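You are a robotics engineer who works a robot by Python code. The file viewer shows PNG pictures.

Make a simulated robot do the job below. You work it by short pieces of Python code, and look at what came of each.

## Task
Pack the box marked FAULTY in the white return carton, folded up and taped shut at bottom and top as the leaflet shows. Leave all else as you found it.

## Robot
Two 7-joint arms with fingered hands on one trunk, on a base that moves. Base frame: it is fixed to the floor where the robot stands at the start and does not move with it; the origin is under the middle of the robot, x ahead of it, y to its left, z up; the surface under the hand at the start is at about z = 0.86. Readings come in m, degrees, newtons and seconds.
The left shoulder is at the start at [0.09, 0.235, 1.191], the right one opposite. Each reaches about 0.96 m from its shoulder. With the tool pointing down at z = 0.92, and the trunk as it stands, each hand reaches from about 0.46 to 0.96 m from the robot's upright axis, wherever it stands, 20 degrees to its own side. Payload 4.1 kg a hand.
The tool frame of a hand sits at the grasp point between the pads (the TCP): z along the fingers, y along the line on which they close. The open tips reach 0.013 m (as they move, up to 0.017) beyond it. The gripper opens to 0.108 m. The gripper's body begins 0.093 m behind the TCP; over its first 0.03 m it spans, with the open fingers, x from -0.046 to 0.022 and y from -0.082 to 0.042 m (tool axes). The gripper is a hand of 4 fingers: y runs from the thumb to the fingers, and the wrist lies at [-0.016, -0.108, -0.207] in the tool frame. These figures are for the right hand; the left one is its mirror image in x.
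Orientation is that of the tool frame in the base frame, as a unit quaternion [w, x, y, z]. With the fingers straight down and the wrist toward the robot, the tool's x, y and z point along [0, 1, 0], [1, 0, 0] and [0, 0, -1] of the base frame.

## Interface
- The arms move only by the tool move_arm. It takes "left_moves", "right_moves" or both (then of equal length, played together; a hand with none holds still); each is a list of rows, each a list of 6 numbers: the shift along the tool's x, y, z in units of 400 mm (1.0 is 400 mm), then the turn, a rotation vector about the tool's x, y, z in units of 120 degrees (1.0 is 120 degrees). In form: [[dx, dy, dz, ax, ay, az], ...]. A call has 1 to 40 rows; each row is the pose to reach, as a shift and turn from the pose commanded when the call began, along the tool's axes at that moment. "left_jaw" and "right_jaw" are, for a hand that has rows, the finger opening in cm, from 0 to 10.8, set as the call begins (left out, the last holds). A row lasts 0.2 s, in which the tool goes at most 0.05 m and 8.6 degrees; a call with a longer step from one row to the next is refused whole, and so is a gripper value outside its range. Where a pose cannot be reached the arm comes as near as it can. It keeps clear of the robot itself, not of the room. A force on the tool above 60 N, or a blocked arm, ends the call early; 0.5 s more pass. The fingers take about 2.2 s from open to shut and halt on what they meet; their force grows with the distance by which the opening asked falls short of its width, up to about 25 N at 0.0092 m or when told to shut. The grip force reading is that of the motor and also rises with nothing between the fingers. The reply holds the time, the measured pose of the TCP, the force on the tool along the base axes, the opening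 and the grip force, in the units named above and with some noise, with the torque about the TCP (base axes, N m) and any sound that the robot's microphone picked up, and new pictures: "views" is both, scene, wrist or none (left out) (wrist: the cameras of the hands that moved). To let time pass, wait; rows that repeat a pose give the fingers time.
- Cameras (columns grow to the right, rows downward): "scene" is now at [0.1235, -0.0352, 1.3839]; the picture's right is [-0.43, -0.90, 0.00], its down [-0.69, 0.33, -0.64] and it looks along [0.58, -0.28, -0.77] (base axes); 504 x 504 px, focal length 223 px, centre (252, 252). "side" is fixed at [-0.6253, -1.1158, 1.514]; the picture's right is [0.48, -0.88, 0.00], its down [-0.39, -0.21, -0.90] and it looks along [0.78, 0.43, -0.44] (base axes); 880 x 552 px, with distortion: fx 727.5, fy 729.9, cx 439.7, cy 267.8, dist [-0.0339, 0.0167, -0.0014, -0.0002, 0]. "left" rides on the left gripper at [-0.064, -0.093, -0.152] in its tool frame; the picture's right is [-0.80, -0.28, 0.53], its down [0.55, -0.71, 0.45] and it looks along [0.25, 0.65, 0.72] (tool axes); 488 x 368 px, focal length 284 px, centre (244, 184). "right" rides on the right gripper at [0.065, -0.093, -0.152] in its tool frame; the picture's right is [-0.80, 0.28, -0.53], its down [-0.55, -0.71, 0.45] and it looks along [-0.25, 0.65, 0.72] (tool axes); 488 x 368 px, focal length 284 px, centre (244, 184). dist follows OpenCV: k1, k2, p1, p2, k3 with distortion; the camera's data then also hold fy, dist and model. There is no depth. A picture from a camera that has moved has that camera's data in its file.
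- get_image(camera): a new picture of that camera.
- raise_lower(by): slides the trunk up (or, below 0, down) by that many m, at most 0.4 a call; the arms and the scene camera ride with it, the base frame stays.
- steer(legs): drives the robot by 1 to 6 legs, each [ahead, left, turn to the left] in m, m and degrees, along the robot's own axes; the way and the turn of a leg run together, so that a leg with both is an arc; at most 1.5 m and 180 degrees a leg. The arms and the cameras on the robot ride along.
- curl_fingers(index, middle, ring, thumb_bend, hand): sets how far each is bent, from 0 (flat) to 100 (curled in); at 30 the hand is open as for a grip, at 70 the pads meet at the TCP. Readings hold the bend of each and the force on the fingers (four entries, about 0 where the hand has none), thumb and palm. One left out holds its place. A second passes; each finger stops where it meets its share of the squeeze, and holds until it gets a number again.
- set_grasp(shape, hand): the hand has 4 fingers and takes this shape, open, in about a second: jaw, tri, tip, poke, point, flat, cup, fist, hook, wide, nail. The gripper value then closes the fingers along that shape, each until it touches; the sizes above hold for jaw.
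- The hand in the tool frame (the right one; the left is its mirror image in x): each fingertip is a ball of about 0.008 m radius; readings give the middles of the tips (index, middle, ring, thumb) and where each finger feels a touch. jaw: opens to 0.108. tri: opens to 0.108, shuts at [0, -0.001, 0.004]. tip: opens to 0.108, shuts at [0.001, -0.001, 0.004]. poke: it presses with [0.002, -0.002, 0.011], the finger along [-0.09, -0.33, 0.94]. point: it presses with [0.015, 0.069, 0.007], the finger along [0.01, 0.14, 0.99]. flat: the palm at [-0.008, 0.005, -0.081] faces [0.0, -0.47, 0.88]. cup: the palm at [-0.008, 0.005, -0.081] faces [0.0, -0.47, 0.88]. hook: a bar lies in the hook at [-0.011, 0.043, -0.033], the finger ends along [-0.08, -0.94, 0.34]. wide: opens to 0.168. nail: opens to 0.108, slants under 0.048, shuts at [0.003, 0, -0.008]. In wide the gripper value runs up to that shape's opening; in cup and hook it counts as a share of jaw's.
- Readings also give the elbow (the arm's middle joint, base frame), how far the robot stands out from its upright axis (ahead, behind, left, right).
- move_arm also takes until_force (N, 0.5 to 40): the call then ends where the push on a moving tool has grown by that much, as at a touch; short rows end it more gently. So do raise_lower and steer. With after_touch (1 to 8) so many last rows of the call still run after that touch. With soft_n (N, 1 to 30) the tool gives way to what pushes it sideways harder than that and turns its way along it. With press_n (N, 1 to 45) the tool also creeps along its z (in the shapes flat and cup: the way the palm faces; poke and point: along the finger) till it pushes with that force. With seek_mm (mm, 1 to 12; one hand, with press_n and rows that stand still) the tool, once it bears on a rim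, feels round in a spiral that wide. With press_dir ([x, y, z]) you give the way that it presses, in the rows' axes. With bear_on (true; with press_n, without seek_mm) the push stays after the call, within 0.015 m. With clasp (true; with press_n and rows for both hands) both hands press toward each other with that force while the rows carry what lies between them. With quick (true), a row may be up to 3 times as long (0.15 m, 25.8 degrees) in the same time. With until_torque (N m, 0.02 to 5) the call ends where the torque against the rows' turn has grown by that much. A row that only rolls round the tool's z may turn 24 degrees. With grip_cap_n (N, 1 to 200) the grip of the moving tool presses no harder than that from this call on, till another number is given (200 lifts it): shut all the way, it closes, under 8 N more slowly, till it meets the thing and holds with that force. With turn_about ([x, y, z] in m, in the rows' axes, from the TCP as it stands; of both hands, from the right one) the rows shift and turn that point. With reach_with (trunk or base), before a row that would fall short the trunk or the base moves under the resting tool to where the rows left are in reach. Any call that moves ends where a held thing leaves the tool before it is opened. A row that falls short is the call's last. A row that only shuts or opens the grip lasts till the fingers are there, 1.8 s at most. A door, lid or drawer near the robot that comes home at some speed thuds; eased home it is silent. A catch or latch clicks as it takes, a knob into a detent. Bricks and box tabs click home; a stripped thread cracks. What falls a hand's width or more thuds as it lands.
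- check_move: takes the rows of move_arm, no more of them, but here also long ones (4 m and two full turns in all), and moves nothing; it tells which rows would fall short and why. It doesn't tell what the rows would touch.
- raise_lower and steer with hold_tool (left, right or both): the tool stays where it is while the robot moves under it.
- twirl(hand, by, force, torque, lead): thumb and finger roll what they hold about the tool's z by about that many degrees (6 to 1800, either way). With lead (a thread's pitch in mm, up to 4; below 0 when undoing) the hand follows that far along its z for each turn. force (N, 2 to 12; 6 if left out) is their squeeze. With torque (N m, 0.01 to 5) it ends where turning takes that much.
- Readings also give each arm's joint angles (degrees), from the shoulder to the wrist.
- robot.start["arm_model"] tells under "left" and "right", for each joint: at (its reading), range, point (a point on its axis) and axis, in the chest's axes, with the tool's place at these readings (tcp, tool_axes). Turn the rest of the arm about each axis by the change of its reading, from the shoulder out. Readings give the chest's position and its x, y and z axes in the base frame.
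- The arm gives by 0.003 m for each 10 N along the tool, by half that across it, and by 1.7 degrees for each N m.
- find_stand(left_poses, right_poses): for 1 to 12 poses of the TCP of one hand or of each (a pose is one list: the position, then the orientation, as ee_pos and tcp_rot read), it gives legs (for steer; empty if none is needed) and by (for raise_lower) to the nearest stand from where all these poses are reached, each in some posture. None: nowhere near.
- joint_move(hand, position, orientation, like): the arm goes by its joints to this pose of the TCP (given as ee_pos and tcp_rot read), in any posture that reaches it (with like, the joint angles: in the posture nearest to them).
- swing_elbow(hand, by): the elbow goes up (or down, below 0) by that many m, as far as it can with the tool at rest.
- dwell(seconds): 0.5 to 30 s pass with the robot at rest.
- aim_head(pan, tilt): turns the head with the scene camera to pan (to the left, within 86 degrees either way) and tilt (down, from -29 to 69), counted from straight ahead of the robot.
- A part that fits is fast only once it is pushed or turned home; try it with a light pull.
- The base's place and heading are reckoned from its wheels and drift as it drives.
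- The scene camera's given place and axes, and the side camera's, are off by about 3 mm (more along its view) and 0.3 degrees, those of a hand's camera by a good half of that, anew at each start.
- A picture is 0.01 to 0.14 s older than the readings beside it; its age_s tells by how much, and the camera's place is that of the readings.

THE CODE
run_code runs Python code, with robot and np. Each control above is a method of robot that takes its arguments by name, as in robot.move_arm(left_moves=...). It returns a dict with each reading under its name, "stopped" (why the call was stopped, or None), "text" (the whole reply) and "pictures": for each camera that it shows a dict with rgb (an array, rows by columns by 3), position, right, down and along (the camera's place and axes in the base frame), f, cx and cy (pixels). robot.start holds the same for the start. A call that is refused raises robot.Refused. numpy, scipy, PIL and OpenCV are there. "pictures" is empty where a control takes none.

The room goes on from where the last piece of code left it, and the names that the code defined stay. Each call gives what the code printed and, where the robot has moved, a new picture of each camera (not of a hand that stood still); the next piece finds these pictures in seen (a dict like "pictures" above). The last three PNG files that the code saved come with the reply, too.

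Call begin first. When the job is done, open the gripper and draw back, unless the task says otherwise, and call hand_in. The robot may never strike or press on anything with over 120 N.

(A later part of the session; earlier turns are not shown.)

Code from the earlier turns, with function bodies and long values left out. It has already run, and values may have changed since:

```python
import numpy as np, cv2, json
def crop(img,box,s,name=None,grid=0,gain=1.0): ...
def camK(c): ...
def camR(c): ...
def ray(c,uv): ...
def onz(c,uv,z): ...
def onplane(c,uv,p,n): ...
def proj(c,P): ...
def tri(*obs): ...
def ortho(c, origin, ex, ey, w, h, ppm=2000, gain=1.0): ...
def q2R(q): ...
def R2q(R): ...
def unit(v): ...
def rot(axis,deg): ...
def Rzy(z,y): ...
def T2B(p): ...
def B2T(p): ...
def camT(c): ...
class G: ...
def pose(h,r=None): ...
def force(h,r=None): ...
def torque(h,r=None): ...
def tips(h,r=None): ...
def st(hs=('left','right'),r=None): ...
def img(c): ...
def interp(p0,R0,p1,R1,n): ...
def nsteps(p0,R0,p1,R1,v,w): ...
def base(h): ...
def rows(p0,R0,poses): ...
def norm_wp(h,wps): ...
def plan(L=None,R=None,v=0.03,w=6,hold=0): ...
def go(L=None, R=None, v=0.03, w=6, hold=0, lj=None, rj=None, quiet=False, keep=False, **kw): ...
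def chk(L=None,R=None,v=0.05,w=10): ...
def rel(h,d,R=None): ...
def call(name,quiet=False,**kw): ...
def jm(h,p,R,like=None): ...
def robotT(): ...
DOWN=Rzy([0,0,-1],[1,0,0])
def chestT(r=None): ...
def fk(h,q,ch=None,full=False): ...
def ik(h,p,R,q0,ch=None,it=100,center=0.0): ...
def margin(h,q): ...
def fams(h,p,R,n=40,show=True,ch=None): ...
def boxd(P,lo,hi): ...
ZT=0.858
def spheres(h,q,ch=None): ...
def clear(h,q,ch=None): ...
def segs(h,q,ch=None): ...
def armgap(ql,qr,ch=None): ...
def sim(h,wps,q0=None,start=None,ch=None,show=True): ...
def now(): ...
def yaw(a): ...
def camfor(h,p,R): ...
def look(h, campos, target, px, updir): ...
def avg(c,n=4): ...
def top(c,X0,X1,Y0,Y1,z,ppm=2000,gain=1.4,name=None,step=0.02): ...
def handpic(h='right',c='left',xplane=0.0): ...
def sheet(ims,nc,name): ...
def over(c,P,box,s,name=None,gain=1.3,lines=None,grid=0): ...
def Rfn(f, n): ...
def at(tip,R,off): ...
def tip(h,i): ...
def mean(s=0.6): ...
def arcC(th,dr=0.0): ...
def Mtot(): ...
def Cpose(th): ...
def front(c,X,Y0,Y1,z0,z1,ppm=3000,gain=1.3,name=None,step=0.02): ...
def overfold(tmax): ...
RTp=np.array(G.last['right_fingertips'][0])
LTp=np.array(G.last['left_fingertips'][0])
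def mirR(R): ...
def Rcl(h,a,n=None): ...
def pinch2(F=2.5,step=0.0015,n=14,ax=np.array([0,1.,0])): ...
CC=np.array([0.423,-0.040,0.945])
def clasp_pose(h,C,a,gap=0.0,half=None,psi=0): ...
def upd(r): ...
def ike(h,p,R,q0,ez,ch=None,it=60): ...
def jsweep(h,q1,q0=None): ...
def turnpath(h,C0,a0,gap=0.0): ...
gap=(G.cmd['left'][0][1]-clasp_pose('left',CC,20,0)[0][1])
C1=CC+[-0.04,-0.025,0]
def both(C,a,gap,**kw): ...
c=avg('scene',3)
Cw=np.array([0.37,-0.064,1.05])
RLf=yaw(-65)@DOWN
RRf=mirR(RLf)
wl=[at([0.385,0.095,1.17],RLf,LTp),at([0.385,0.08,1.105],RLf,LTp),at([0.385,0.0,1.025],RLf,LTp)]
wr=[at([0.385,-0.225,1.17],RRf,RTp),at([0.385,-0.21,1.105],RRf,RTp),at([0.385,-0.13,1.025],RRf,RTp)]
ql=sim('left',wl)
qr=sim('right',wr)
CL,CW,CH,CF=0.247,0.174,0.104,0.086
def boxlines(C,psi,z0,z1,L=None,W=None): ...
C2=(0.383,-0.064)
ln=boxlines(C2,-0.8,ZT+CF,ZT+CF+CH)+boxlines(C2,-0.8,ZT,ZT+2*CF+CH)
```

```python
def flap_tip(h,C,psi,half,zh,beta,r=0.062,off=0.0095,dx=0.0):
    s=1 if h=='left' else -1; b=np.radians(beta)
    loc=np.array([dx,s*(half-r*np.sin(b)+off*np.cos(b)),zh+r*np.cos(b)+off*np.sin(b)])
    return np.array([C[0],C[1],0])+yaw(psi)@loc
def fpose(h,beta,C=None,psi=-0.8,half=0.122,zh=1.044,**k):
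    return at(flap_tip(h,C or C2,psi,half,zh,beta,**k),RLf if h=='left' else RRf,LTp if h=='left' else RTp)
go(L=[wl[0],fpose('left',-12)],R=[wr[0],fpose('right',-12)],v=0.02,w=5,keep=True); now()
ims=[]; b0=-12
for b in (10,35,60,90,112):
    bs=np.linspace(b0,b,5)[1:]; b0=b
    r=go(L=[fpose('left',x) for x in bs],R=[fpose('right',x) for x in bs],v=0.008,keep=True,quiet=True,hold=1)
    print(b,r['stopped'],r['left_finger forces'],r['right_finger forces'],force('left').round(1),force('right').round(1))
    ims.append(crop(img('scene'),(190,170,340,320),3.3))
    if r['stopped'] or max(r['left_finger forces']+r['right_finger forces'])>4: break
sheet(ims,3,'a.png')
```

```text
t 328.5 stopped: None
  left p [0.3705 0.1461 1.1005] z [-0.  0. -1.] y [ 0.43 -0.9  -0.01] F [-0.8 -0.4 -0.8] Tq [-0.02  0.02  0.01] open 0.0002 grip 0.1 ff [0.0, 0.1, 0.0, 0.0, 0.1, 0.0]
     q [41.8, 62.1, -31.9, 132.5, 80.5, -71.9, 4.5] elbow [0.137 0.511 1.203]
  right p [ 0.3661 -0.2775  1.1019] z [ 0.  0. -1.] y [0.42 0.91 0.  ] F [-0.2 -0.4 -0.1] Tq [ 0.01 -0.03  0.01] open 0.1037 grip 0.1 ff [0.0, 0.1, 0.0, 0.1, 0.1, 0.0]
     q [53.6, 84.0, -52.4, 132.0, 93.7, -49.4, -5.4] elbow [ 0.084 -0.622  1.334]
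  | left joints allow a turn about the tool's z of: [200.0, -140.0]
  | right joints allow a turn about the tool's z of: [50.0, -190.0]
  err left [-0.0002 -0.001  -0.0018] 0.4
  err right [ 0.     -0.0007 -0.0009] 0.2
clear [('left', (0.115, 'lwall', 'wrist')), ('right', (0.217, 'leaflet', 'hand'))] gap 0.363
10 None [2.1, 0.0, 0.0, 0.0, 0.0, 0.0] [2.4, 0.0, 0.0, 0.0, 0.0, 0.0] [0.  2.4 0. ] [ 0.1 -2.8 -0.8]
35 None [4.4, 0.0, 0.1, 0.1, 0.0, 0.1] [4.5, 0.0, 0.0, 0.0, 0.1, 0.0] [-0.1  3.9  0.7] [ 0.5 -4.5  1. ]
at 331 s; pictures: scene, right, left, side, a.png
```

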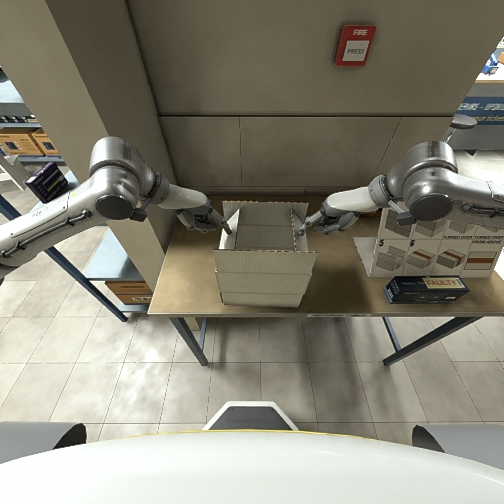

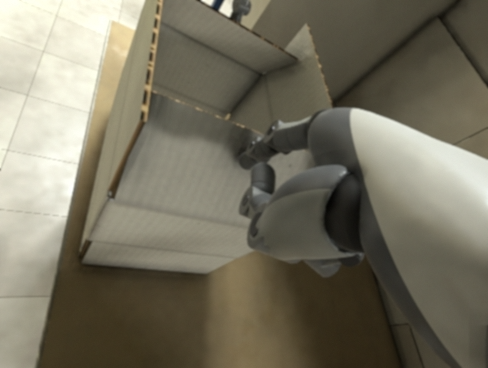

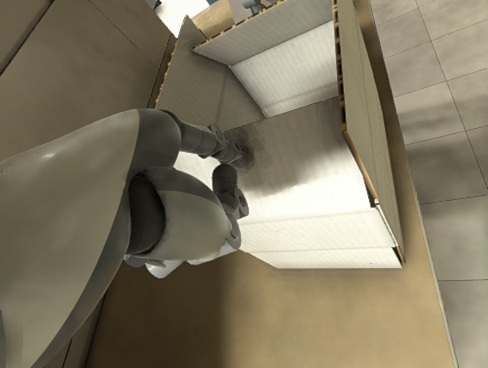

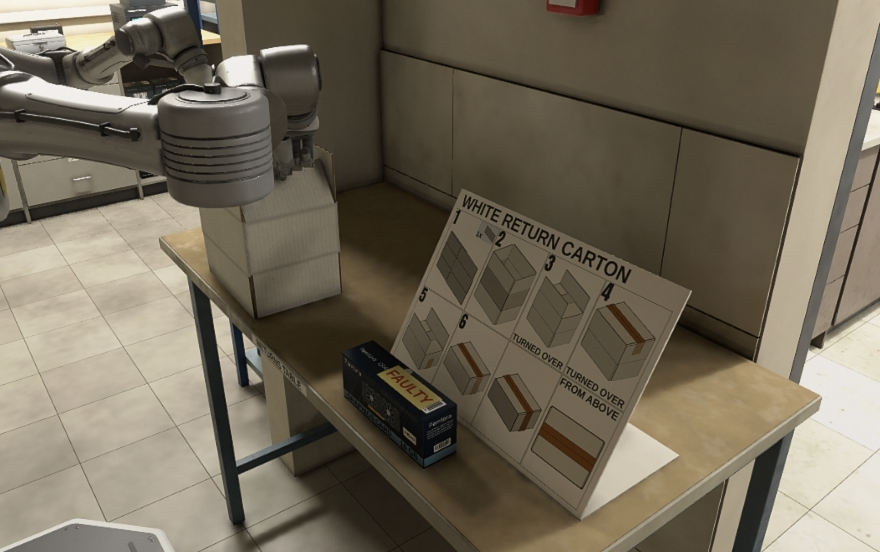

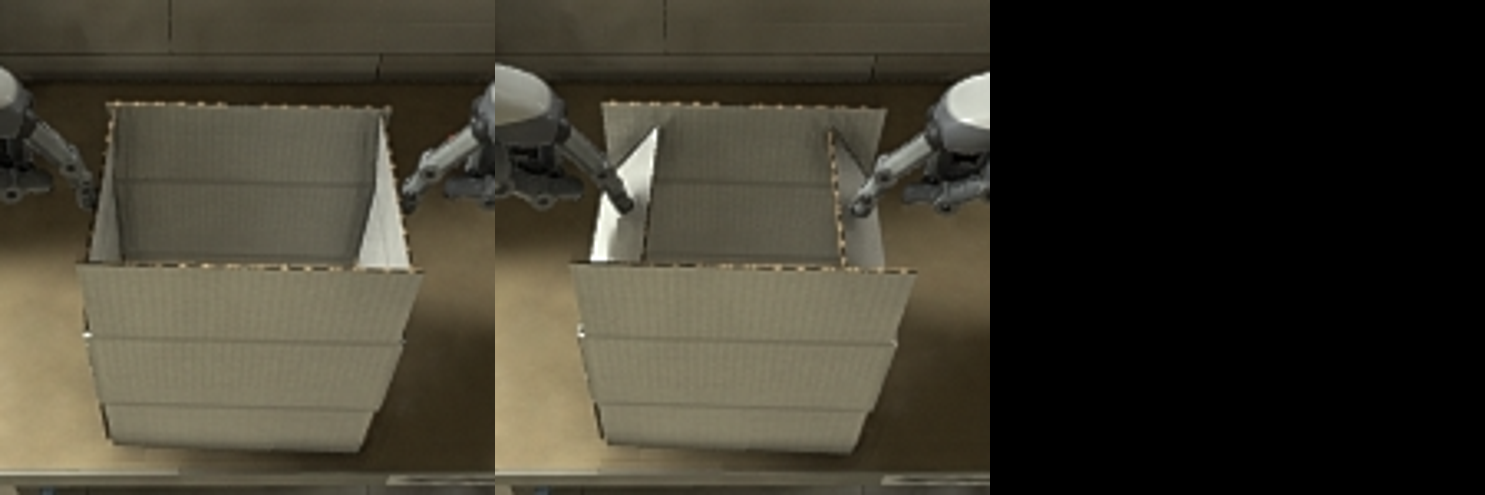

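```python
ims=[]
for b in (55,75,95,112):
    bs=np.linspace(b0,b,5)[1:]; b0=b
    r=go(L=[fpose('left',x) for x in bs],R=[fpose('right',x) for x in bs],v=0.008,keep=True,quiet=True,hold=1)
    print(b,r['stopped'],r['left_finger forces'],r['right_finger forces'],force('left').round(1),force('right').round(1))
    ims.append(crop(img('side'),(170,110,370,330),2.5)); ims.append(crop(img('scene'),(190,170,340,320),3.3))
    if r['stopped'] or max(r['left_finger forces']+r['right_finger forces'])>8: break
sheet(ims,4,'a.png')
```

```text
55 None [3.6, 0.2, 0.0, 0.0, 0.0, 0.1] [3.6, 0.0, 0.0, 0.1, 0.1, 0.0] [0.5 3.7 2.9] [-0.  -2.2  1.8]
75 None [3.4, 0.0, 0.0, 0.1, 0.1, 0.1] [3.1, 0.0, 0.1, 0.1, 0.0, 0.0] [1.  3.2 3.7] [-0.6 -1.6  2.6]
95 None [2.5, 0.0, 0.1, 0.1, 0.0, 0.0] [3.0, 0.0, 0.0, 0.0, 0.0, 0.0] [ 0.2 -0.6  2.8] [ 0.9 -0.6  2.7]
112 None [3.2, 0.0, 0.1, 0.0, 0.0, 0.0] [3.0, 0.0, 0.0, 0.0, 0.0, 0.0] [ 0.9 -0.9  3.1] [0.7 0.4 2.8]
at 337 s; pictures: scene, right, left, side, a.png
```

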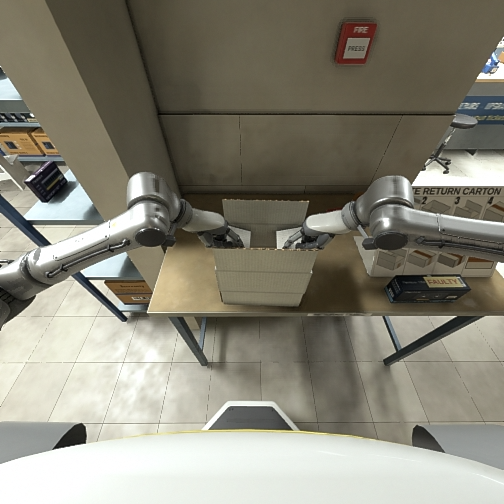

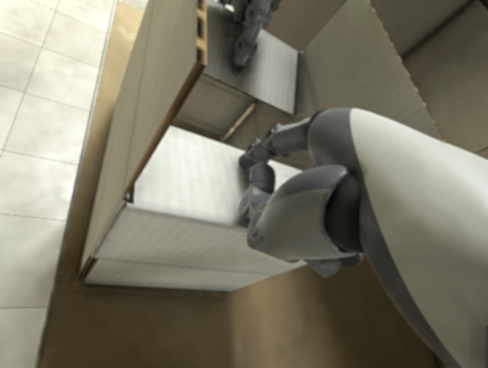

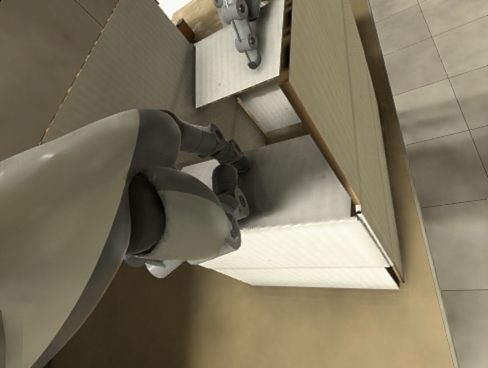

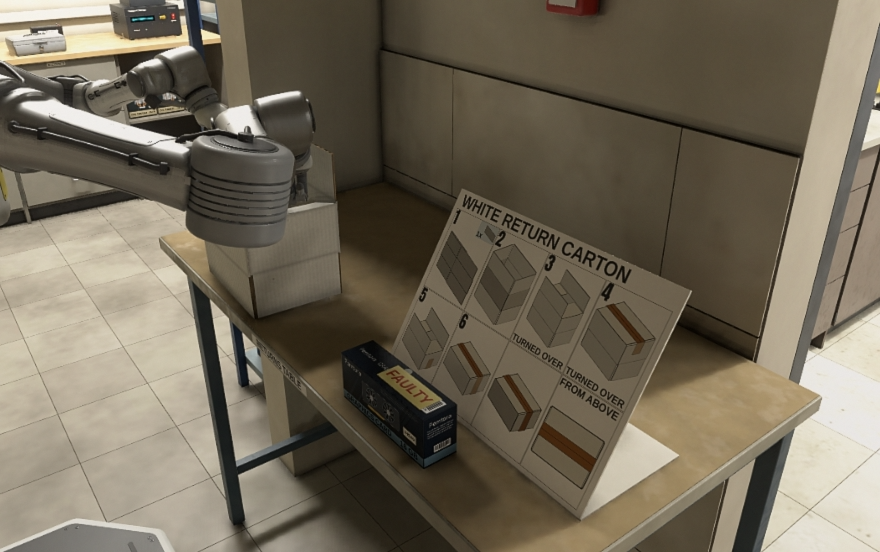

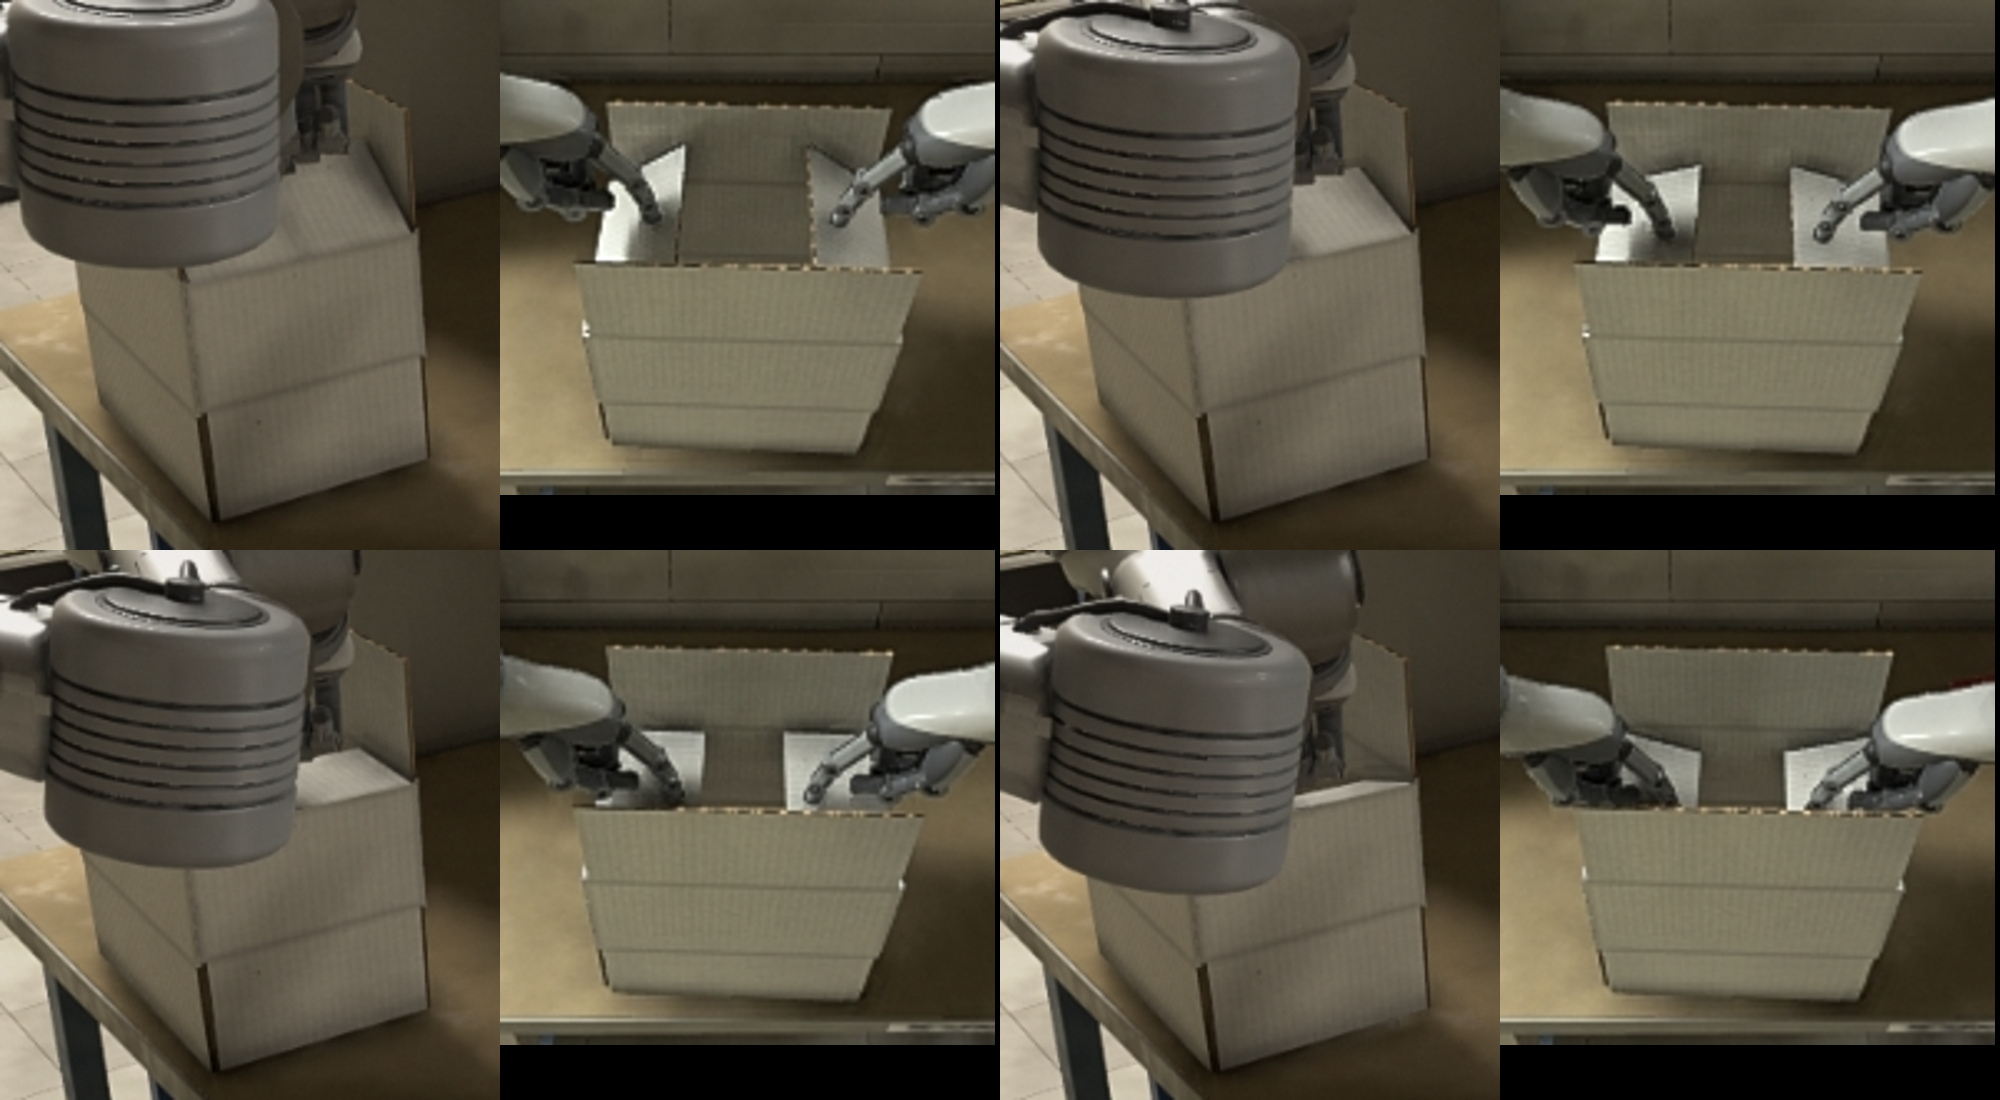

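```python
for b in (100,90,80,70,60,50,40):
    bs=np.linspace(b0,b,3)[1:]; b0=b
    r=go(L=[fpose('left',x) for x in bs],R=[fpose('right',x) for x in bs],v=0.008,keep=True,quiet=True,hold=1)
    print(b,r['stopped'],r['left_finger forces'][0],r['right_finger forces'][0])
    if max(r['left_finger forces'][0],r['right_finger forces'][0])<0.2: break
c=avg('scene',3); front(c,0.463,-0.22,0.10,0.98,1.16,3500,1.2,'a.png')
```

```text
100 None 1.9 2.0
90 None 1.6 1.5
80 None 0.4 0.7
70 None 0.0 0.0
at 341 s; pictures: scene, right, left, side, a.png
```

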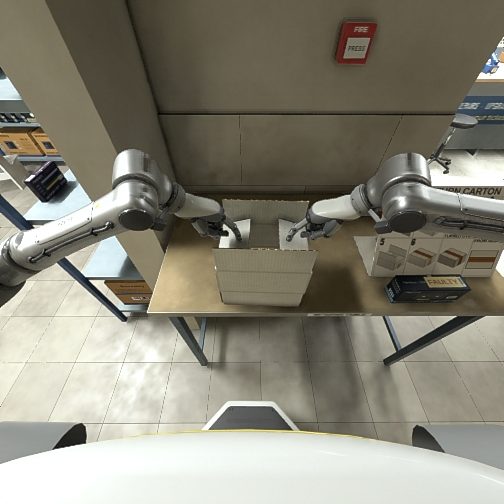

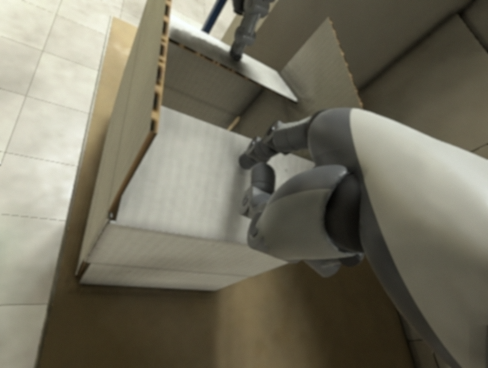

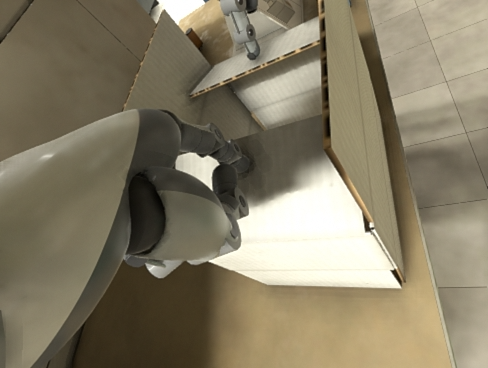

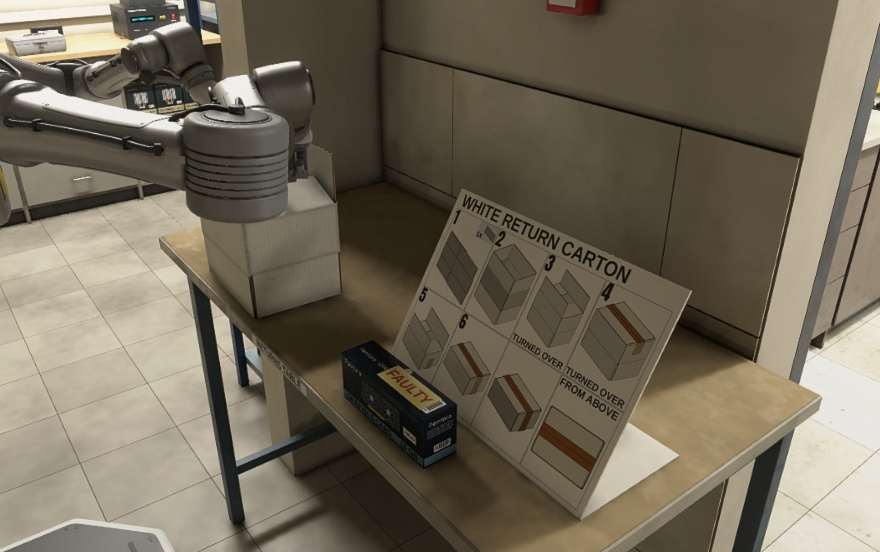

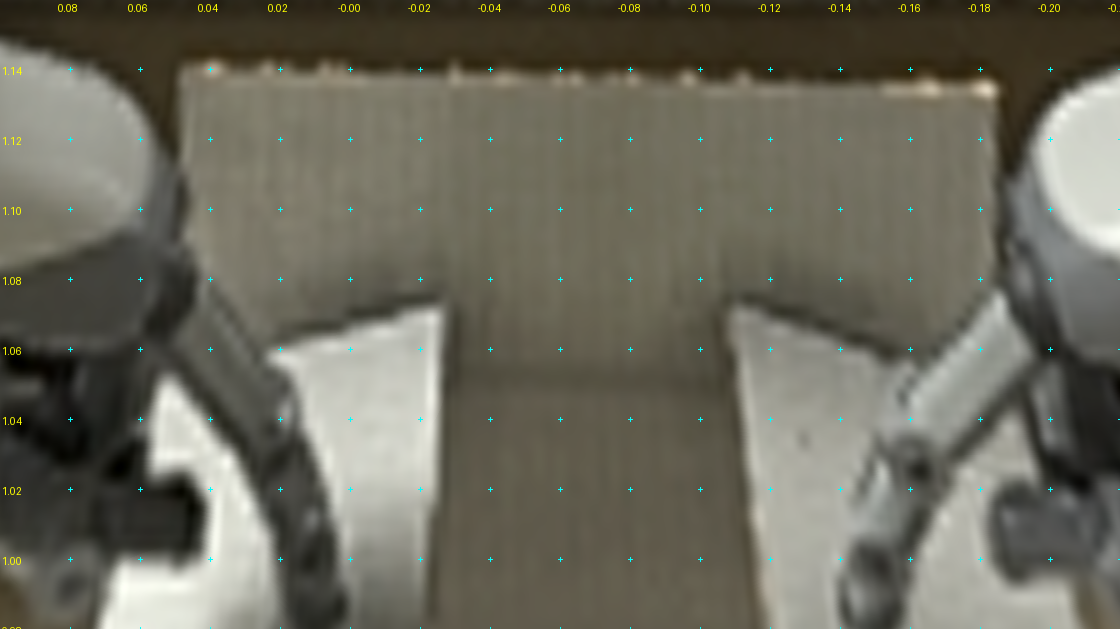

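```python
def fpose(h,beta,C=None,psi=-0.8,half=0.122,zh=1.044,**k):
    s=1 if h=='left' else -1; t=np.interp(beta,[95,128],[0,15])
    R=yaw(psi)@rot([1,0,0],s*t)@(RLf if h=='left' else RRf)
    return at(flap_tip(h,C or C2,psi,half,zh,beta,**k),R,LTp if h=='left' else RTp)
C2=(0.383,-0.066)
def foldto(bl,n=4,lim=8,**k):
    global b0
    for b in bl:
        bs=np.linspace(b0,b,n+1)[1:]; b0=b
        r=go(L=[fpose('left',x,**k) for x in bs],R=[fpose('right',x,**k) for x in bs],v=0.008,w=3,keep=True,quiet=True,hold=1)
        print(b,r['stopped'],r['left_finger forces'],r['right_finger forces'],force('left').round(1),force('right').round(1))
        if r['stopped'] or max(r['left_finger forces']+r['right_finger forces'])>lim: return False
    return True
foldto([105,118,128]); now(); foldto([100,90,82,70],n=3)
go(L=rel('left',[0,0.03,0.10]),R=rel('right',[0,-0.03,0.10]),quiet=True)
c=avg('scene',3); sheet([front(c,0.463,-0.22,0.10,0.98,1.16,2500,1.2),top(c,0.26,0.52,-0.22,0.10,1.134,2500,1.2)],2,'a.png')
```

```text
105 None [1.9, 0.0, 0.0, 0.0, 0.0, 0.0] [1.8, 0.0, 0.0, 0.0, 0.0, 0.0] [0.7 1.4 1.5] [ 0.  -1.5  3.3]
118 None [2.4, 0.0, 0.0, 0.0, 0.1, 0.1] [3.1, 0.1, 0.1, 0.0, 0.0, 0.0] [ 1.1 -0.3  3.6] [-0.7  0.3  3.2]
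128 None [3.3, 0.0, 0.1, 0.1, 0.0, 0.0] [3.6, 0.0, 0.1, 0.1, 0.0, 0.1] [-0.6 -0.5  3.5] [-0.1  0.9  3.8]
clear [('left', (0.175, 'lwall', 'wrist')), ('right', (0.24, 'table', 'hand'))] gap 0.153
100 None [0.6, 0.0, 0.0, 0.1, 0.0, 0.1] [1.4, 0.0, 0.0, 0.1, 0.0, 0.1] [ 0.2 -0.9  1. ] [0.4 1.5 1.2]
90 None [0.2, 0.1, 0.0, 0.0, 0.1, 0.0] [0.2, 0.1, 0.0, 0.0, 0.1, 0.0] [-0.9 -0.7 -0.4] [-0.1 -0.6  0.3]
82 None [0.0, 0.0, 0.0, 0.0, 0.0, 0.0] [0.0, 0.0, 0.0, 0.0, 0.1, 0.0] [-0.7 -0.3 -0.9] [ 0.1 -0.3 -0.5]
70 None [0.1, 0.1, 0.1, 0.0, 0.0, 0.1] [0.0, 0.0, 0.0, 0.0, 0.0, 0.0] [0.  0.7 0.3] [0.5 0.6 0.5]
at 353 s; pictures: scene, right, left, side, a.png
```

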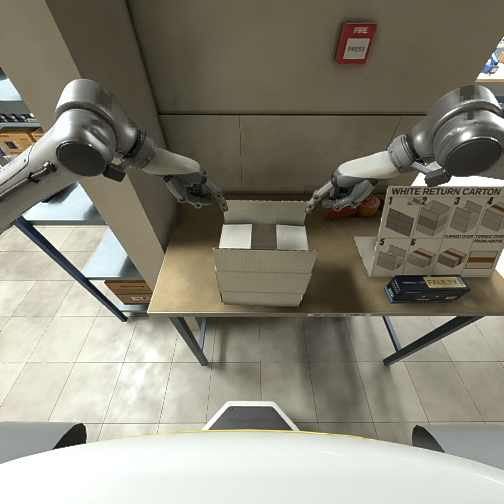

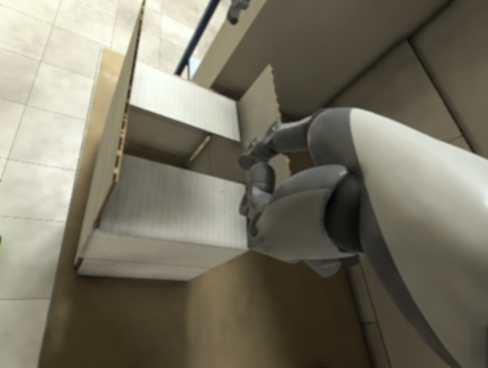

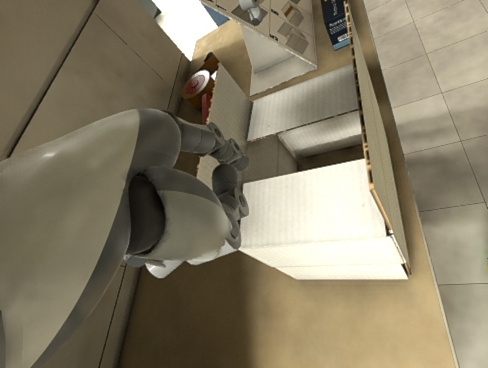

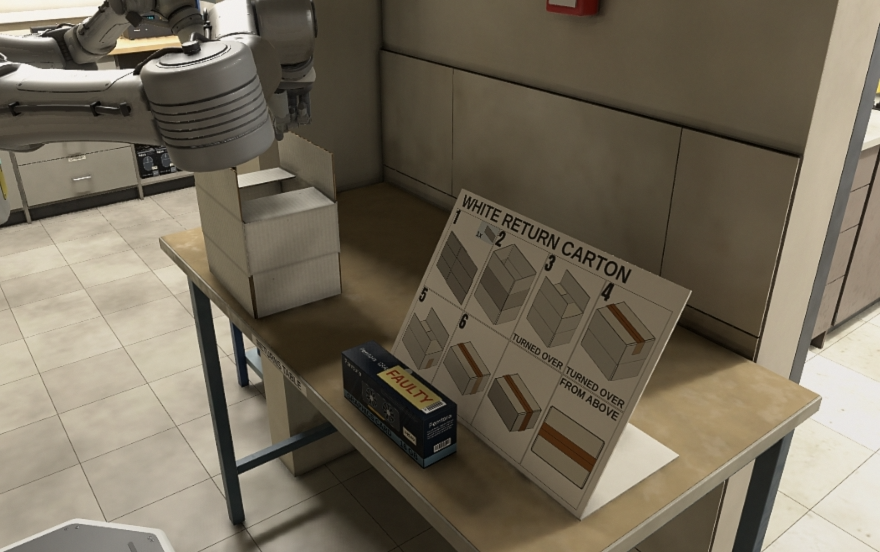

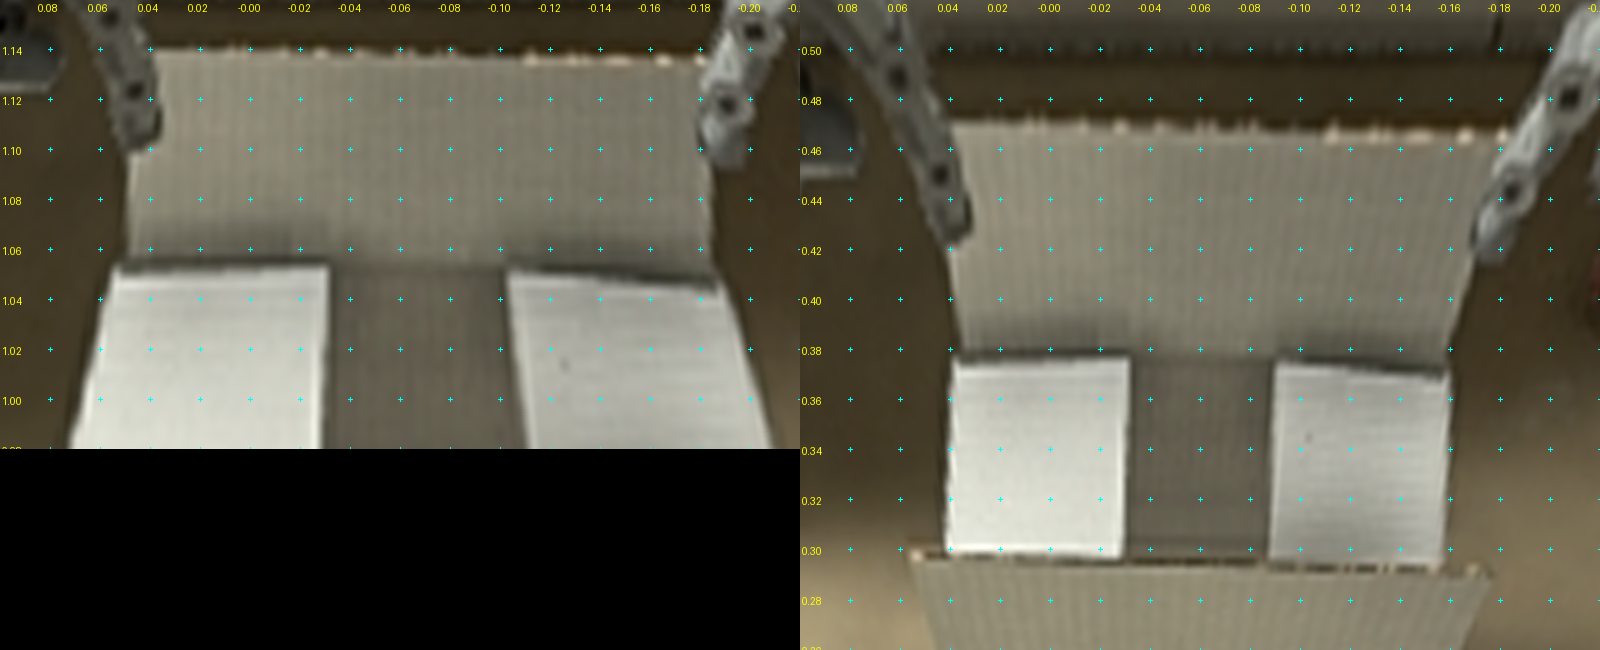

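```python
go(L=([0.36,0.20,1.20],yaw(-50)@DOWN),quiet=True)
call('set_grasp',shape='jaw',hand='right',quiet=True)
Pf=np.array([0.4675,-0.066,1.115]); Rf=yaw(-1)@DOWN
Cs=np.array([0.381,-0.066,0]); Ce=np.array([0.45,-0.06,0])
def swing(t):
    a=91*t; C=Cs+(Ce-Cs)*min(1,t*2.2); return (C+yaw(a)@(Pf-Cs),yaw(a)@Rf)
wp=[(Pf+[0,-0.05,0.09],yaw(20)@Rf),(Pf+[0,0,0.05],Rf),(Pf,Rf)]
q=sim('right',wp+[swing(t) for t in (0.25,0.5,0.75,1)]); print([armgap(G.last['left_joint angles'],x) for x in q])
go(R=wp[:2],rj=4,v=0.025); now()
over(img('right'),[Pf+[0,0,0.019],Pf+[0,0.1,0.019]],(0,60,330,368),3.3,'a.png')
```

```text
right q [ 80.  56. -63. 123.  63. -79.  67.] margin 11 err 0.0 clear (0.273, 'leaflet', 'elbow') elb [ 0.25 -0.48  1.35]
right q [ 84.  45. -72. 120.  55. -91.  94.] margin 21 err 0.0 clear (0.241, 'leaflet', 'elbow') elb [ 0.29 -0.41  1.34]
right q [ 81.  44. -77. 120.  50. -87.  96.] margin 24 err 0.0 clear (0.227, 'leaflet', 'elbow') elb [ 0.29 -0.42  1.32]
right q [ 82.  43. -78. 112.  53. -69.  72.] margin 26 err 0.0 clear (0.229, 'leaflet', 'elbow') elb [ 0.29 -0.41  1.32]
right q [ 84.  41. -78. 105.  65. -55.  45.] margin 34 err 0.0 clear (0.229, 'leaflet', 'elbow') elb [ 0.3  -0.4   1.33]
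right q [ 85.  41. -76. 103.  82. -50.  16.] margin 39 err 0.0 clear (0.231, 'leaflet', 'elbow') elb [ 0.3  -0.39  1.34]
right q [ 84.  39. -71. 101. 100. -55. -15.] margin 41 err 0.0 clear (0.225, 'lwall', 'hand') elb [ 0.3  -0.38  1.33]
[0.236, 0.146, 0.146, 0.151, 0.166, 0.176, 0.152]
t 358.6 stopped: None
  right p [ 0.4699 -0.0656  1.1665] z [ 0.01  0.   -1.  ] y [ 1.   -0.01  0.01] F [-0.2 -1.1 -1. ] Tq [-0.   -0.02 -0.02] open 0.0417 grip 0.1 ff [0.0, 0.0, 0.2, 0.1, 0.0, 0.0]
     q [79.7, 42.6, -67.2, 120.6, 52.5, -95.2, 91.5] elbow [ 0.289 -0.41   1.316]
  | right joints allow a turn about the tool's z of: [130.0, -240.0]
  err right [0.0024 0.0004 0.0015] 0.5
clear [('left', (0.135, 'lwall', 'hand')), ('right', (0.224, 'leaflet', 'elbow'))] gap 0.145
at 359 s; pictures: scene, right, left, side, a.png
```

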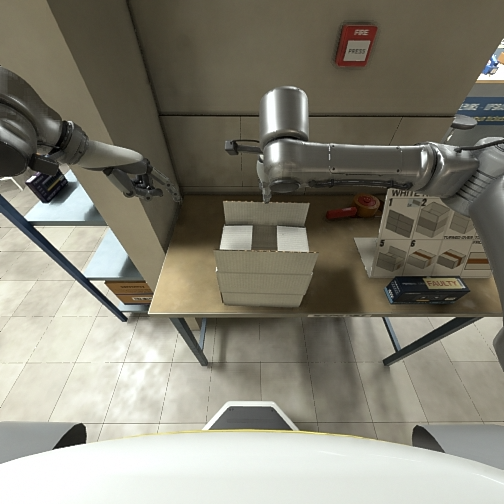

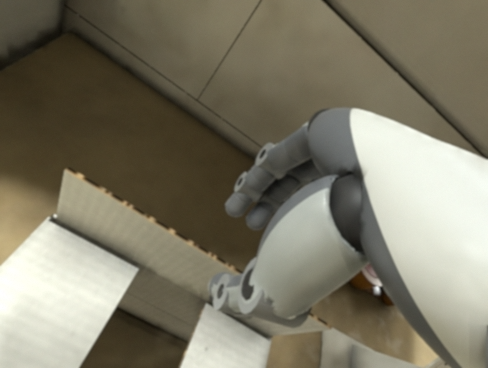

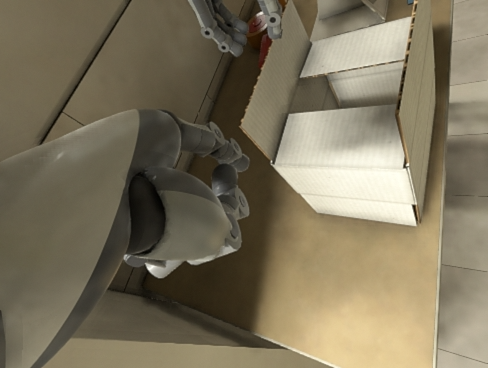

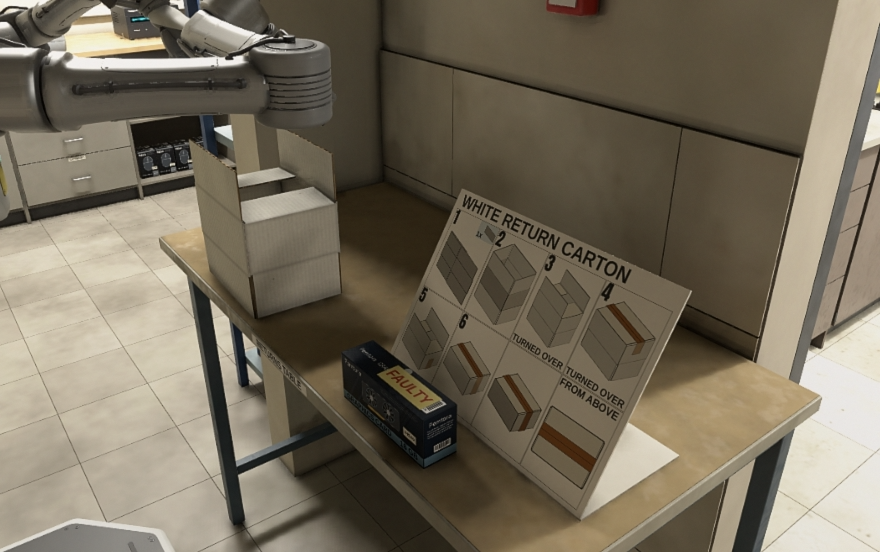

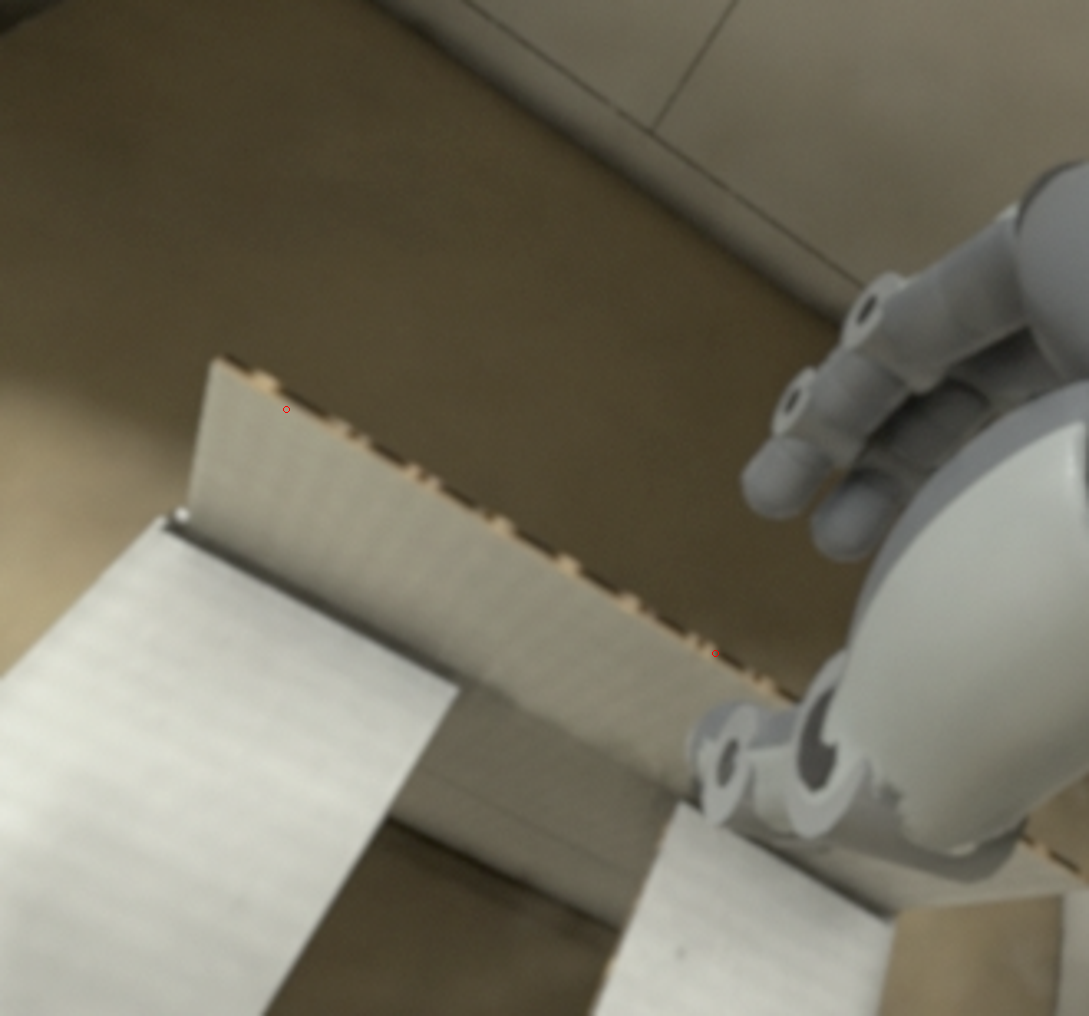

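```python
go(R=(Pf,Rf),v=0.015,keep=True,quiet=True)
go(R=(Pf,Rf),rj=0,hold=9,keep=True,grip_cap_n=15)
ims=[]
for t0,t1 in ((0,0.25),(0.25,0.5),(0.5,0.75),(0.75,1)):
    r=go(R=[(swing(t)[0]+[0,0,0.001],swing(t)[1]) for t in np.linspace(t0,t1,6)[1:]],v=0.01,w=3,keep=True,quiet=True)
    print(r['stopped'],force('right').round(1),torque('right').round(2),r['right_finger forces']); ims.append(crop(img('side'),(170,110,420,340),2.2))
    if r['stopped']: break
sheet(ims,2,'a.png')
```

```text
t 364.9 stopped: None
  right p [ 0.4662 -0.066   1.1162] z [-0.   -0.01 -1.  ] y [ 1.   -0.02 -0.  ] F [ 0.2 -0.  -0.3] Tq [-0.03 -0.01  0.03] open 0.0015 grip 15.0 ff [8.7, 1.2, 2.4, 0.0, 12.1, 0.1]
     q [76.8, 42.0, -71.3, 120.7, 48.1, -92.9, 93.4] elbow [ 0.288 -0.413  1.29 ]
  | right_touch: [[0.008, -0.0001, 0.0036], [-0.0095, -0.0002, 0.0022], [-0.0265, 0.0002, -0.0003], [0.0006, -0.0041, 0.0036]]
  | right joints allow a turn about the tool's z of: [130.0, -250.0]
  err right [-0.0013  0.      0.0012] 0.4
None [-0.3  0.5  0.6] [ 0.03 -0.02 -0.04] [9.8, 1.0, 1.5, 0.0, 12.1, 0.0]
None [-0.2  0.2 -0.2] [ 0.02  0.02 -0.04] [9.5, 1.0, 1.6, 0.0, 12.0, 0.0]
None [-0.8  1.2  0.5] [-0.05 -0.02 -0.04] [9.6, 0.8, 1.6, 0.0, 11.9, 0.0]
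None [-0.1  0.6 -0.3] [ 0.04 -0.01 -0.03] [9.1, 0.7, 1.6, 0.1, 11.3, 0.0]
at 375 s; pictures: scene, right, side, a.png
```

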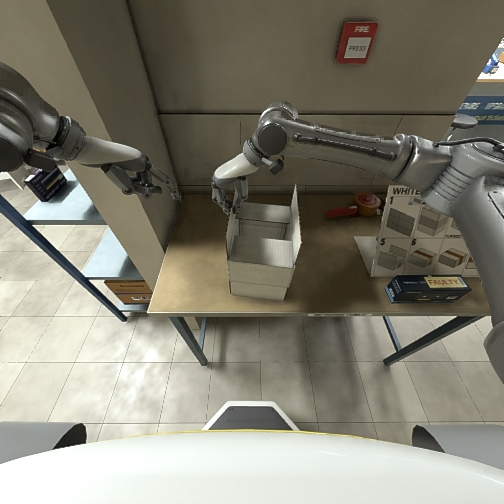

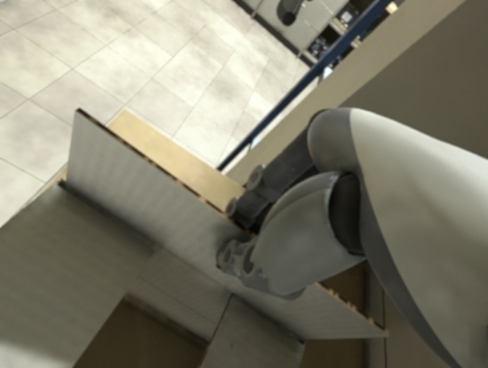

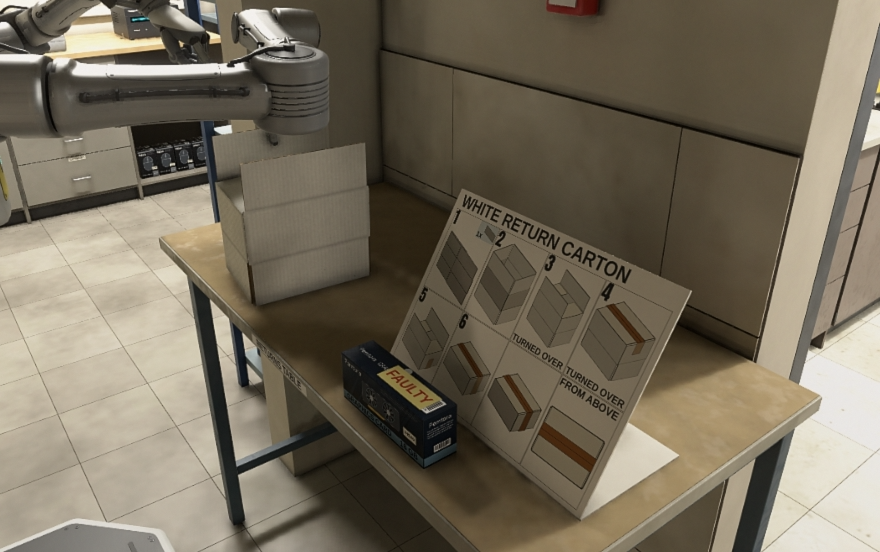

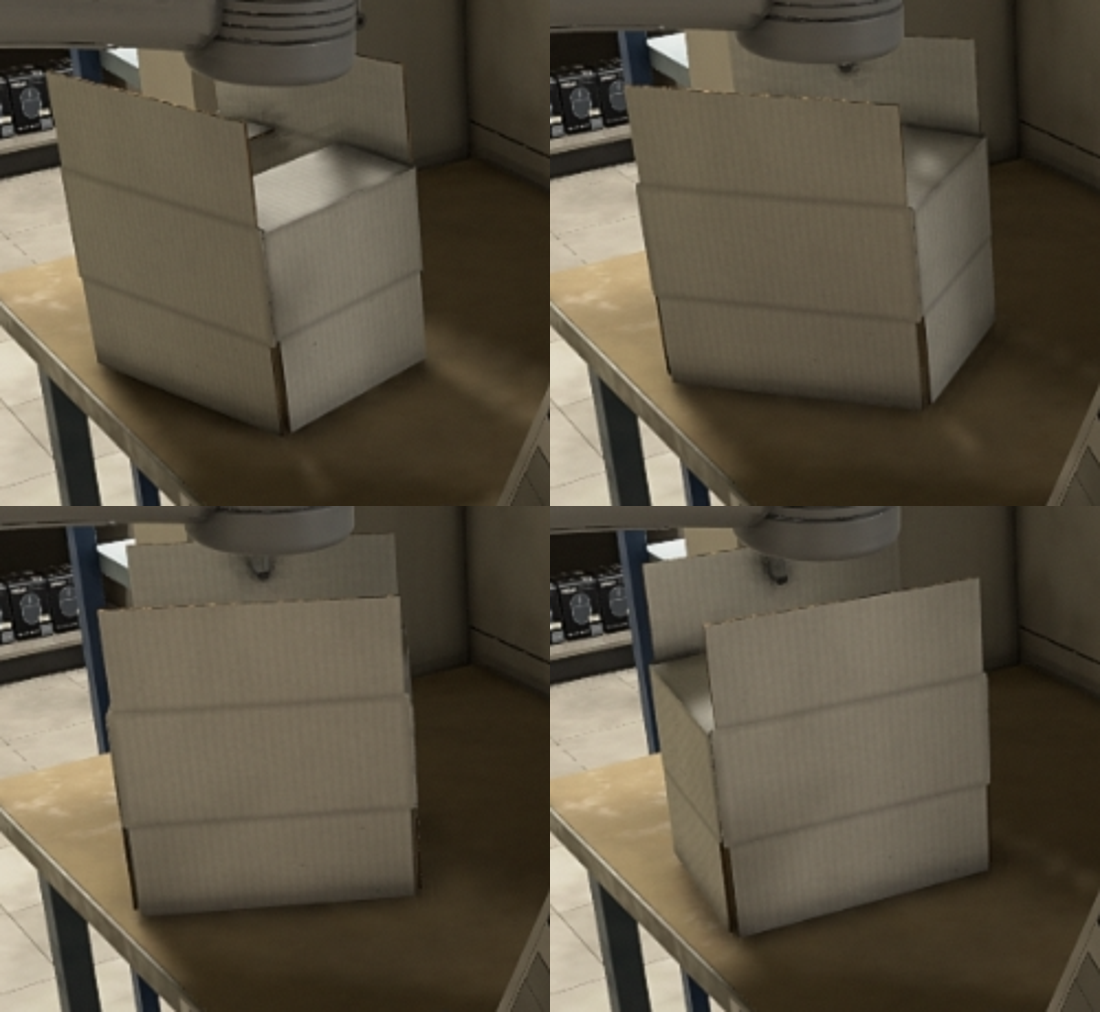

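```python
c=avg('scene',3); ln=boxlines((0.45,-0.06),90,ZT+CF,ZT+CF+CH)+boxlines((0.45,-0.06),90,ZT,ZT+2*CF+CH)
sheet([top(c,0.28,0.62,-0.20,0.08,1.134,2500,1.2),top(c,0.28,0.62,-0.20,0.08,1.047,2500,1.2)],2,'a.png')
over(img('side'),None,(190,110,390,330),4.5,'b.png',lines=ln)
```

```text
at 375 s; pictures: a.png, b.png
```

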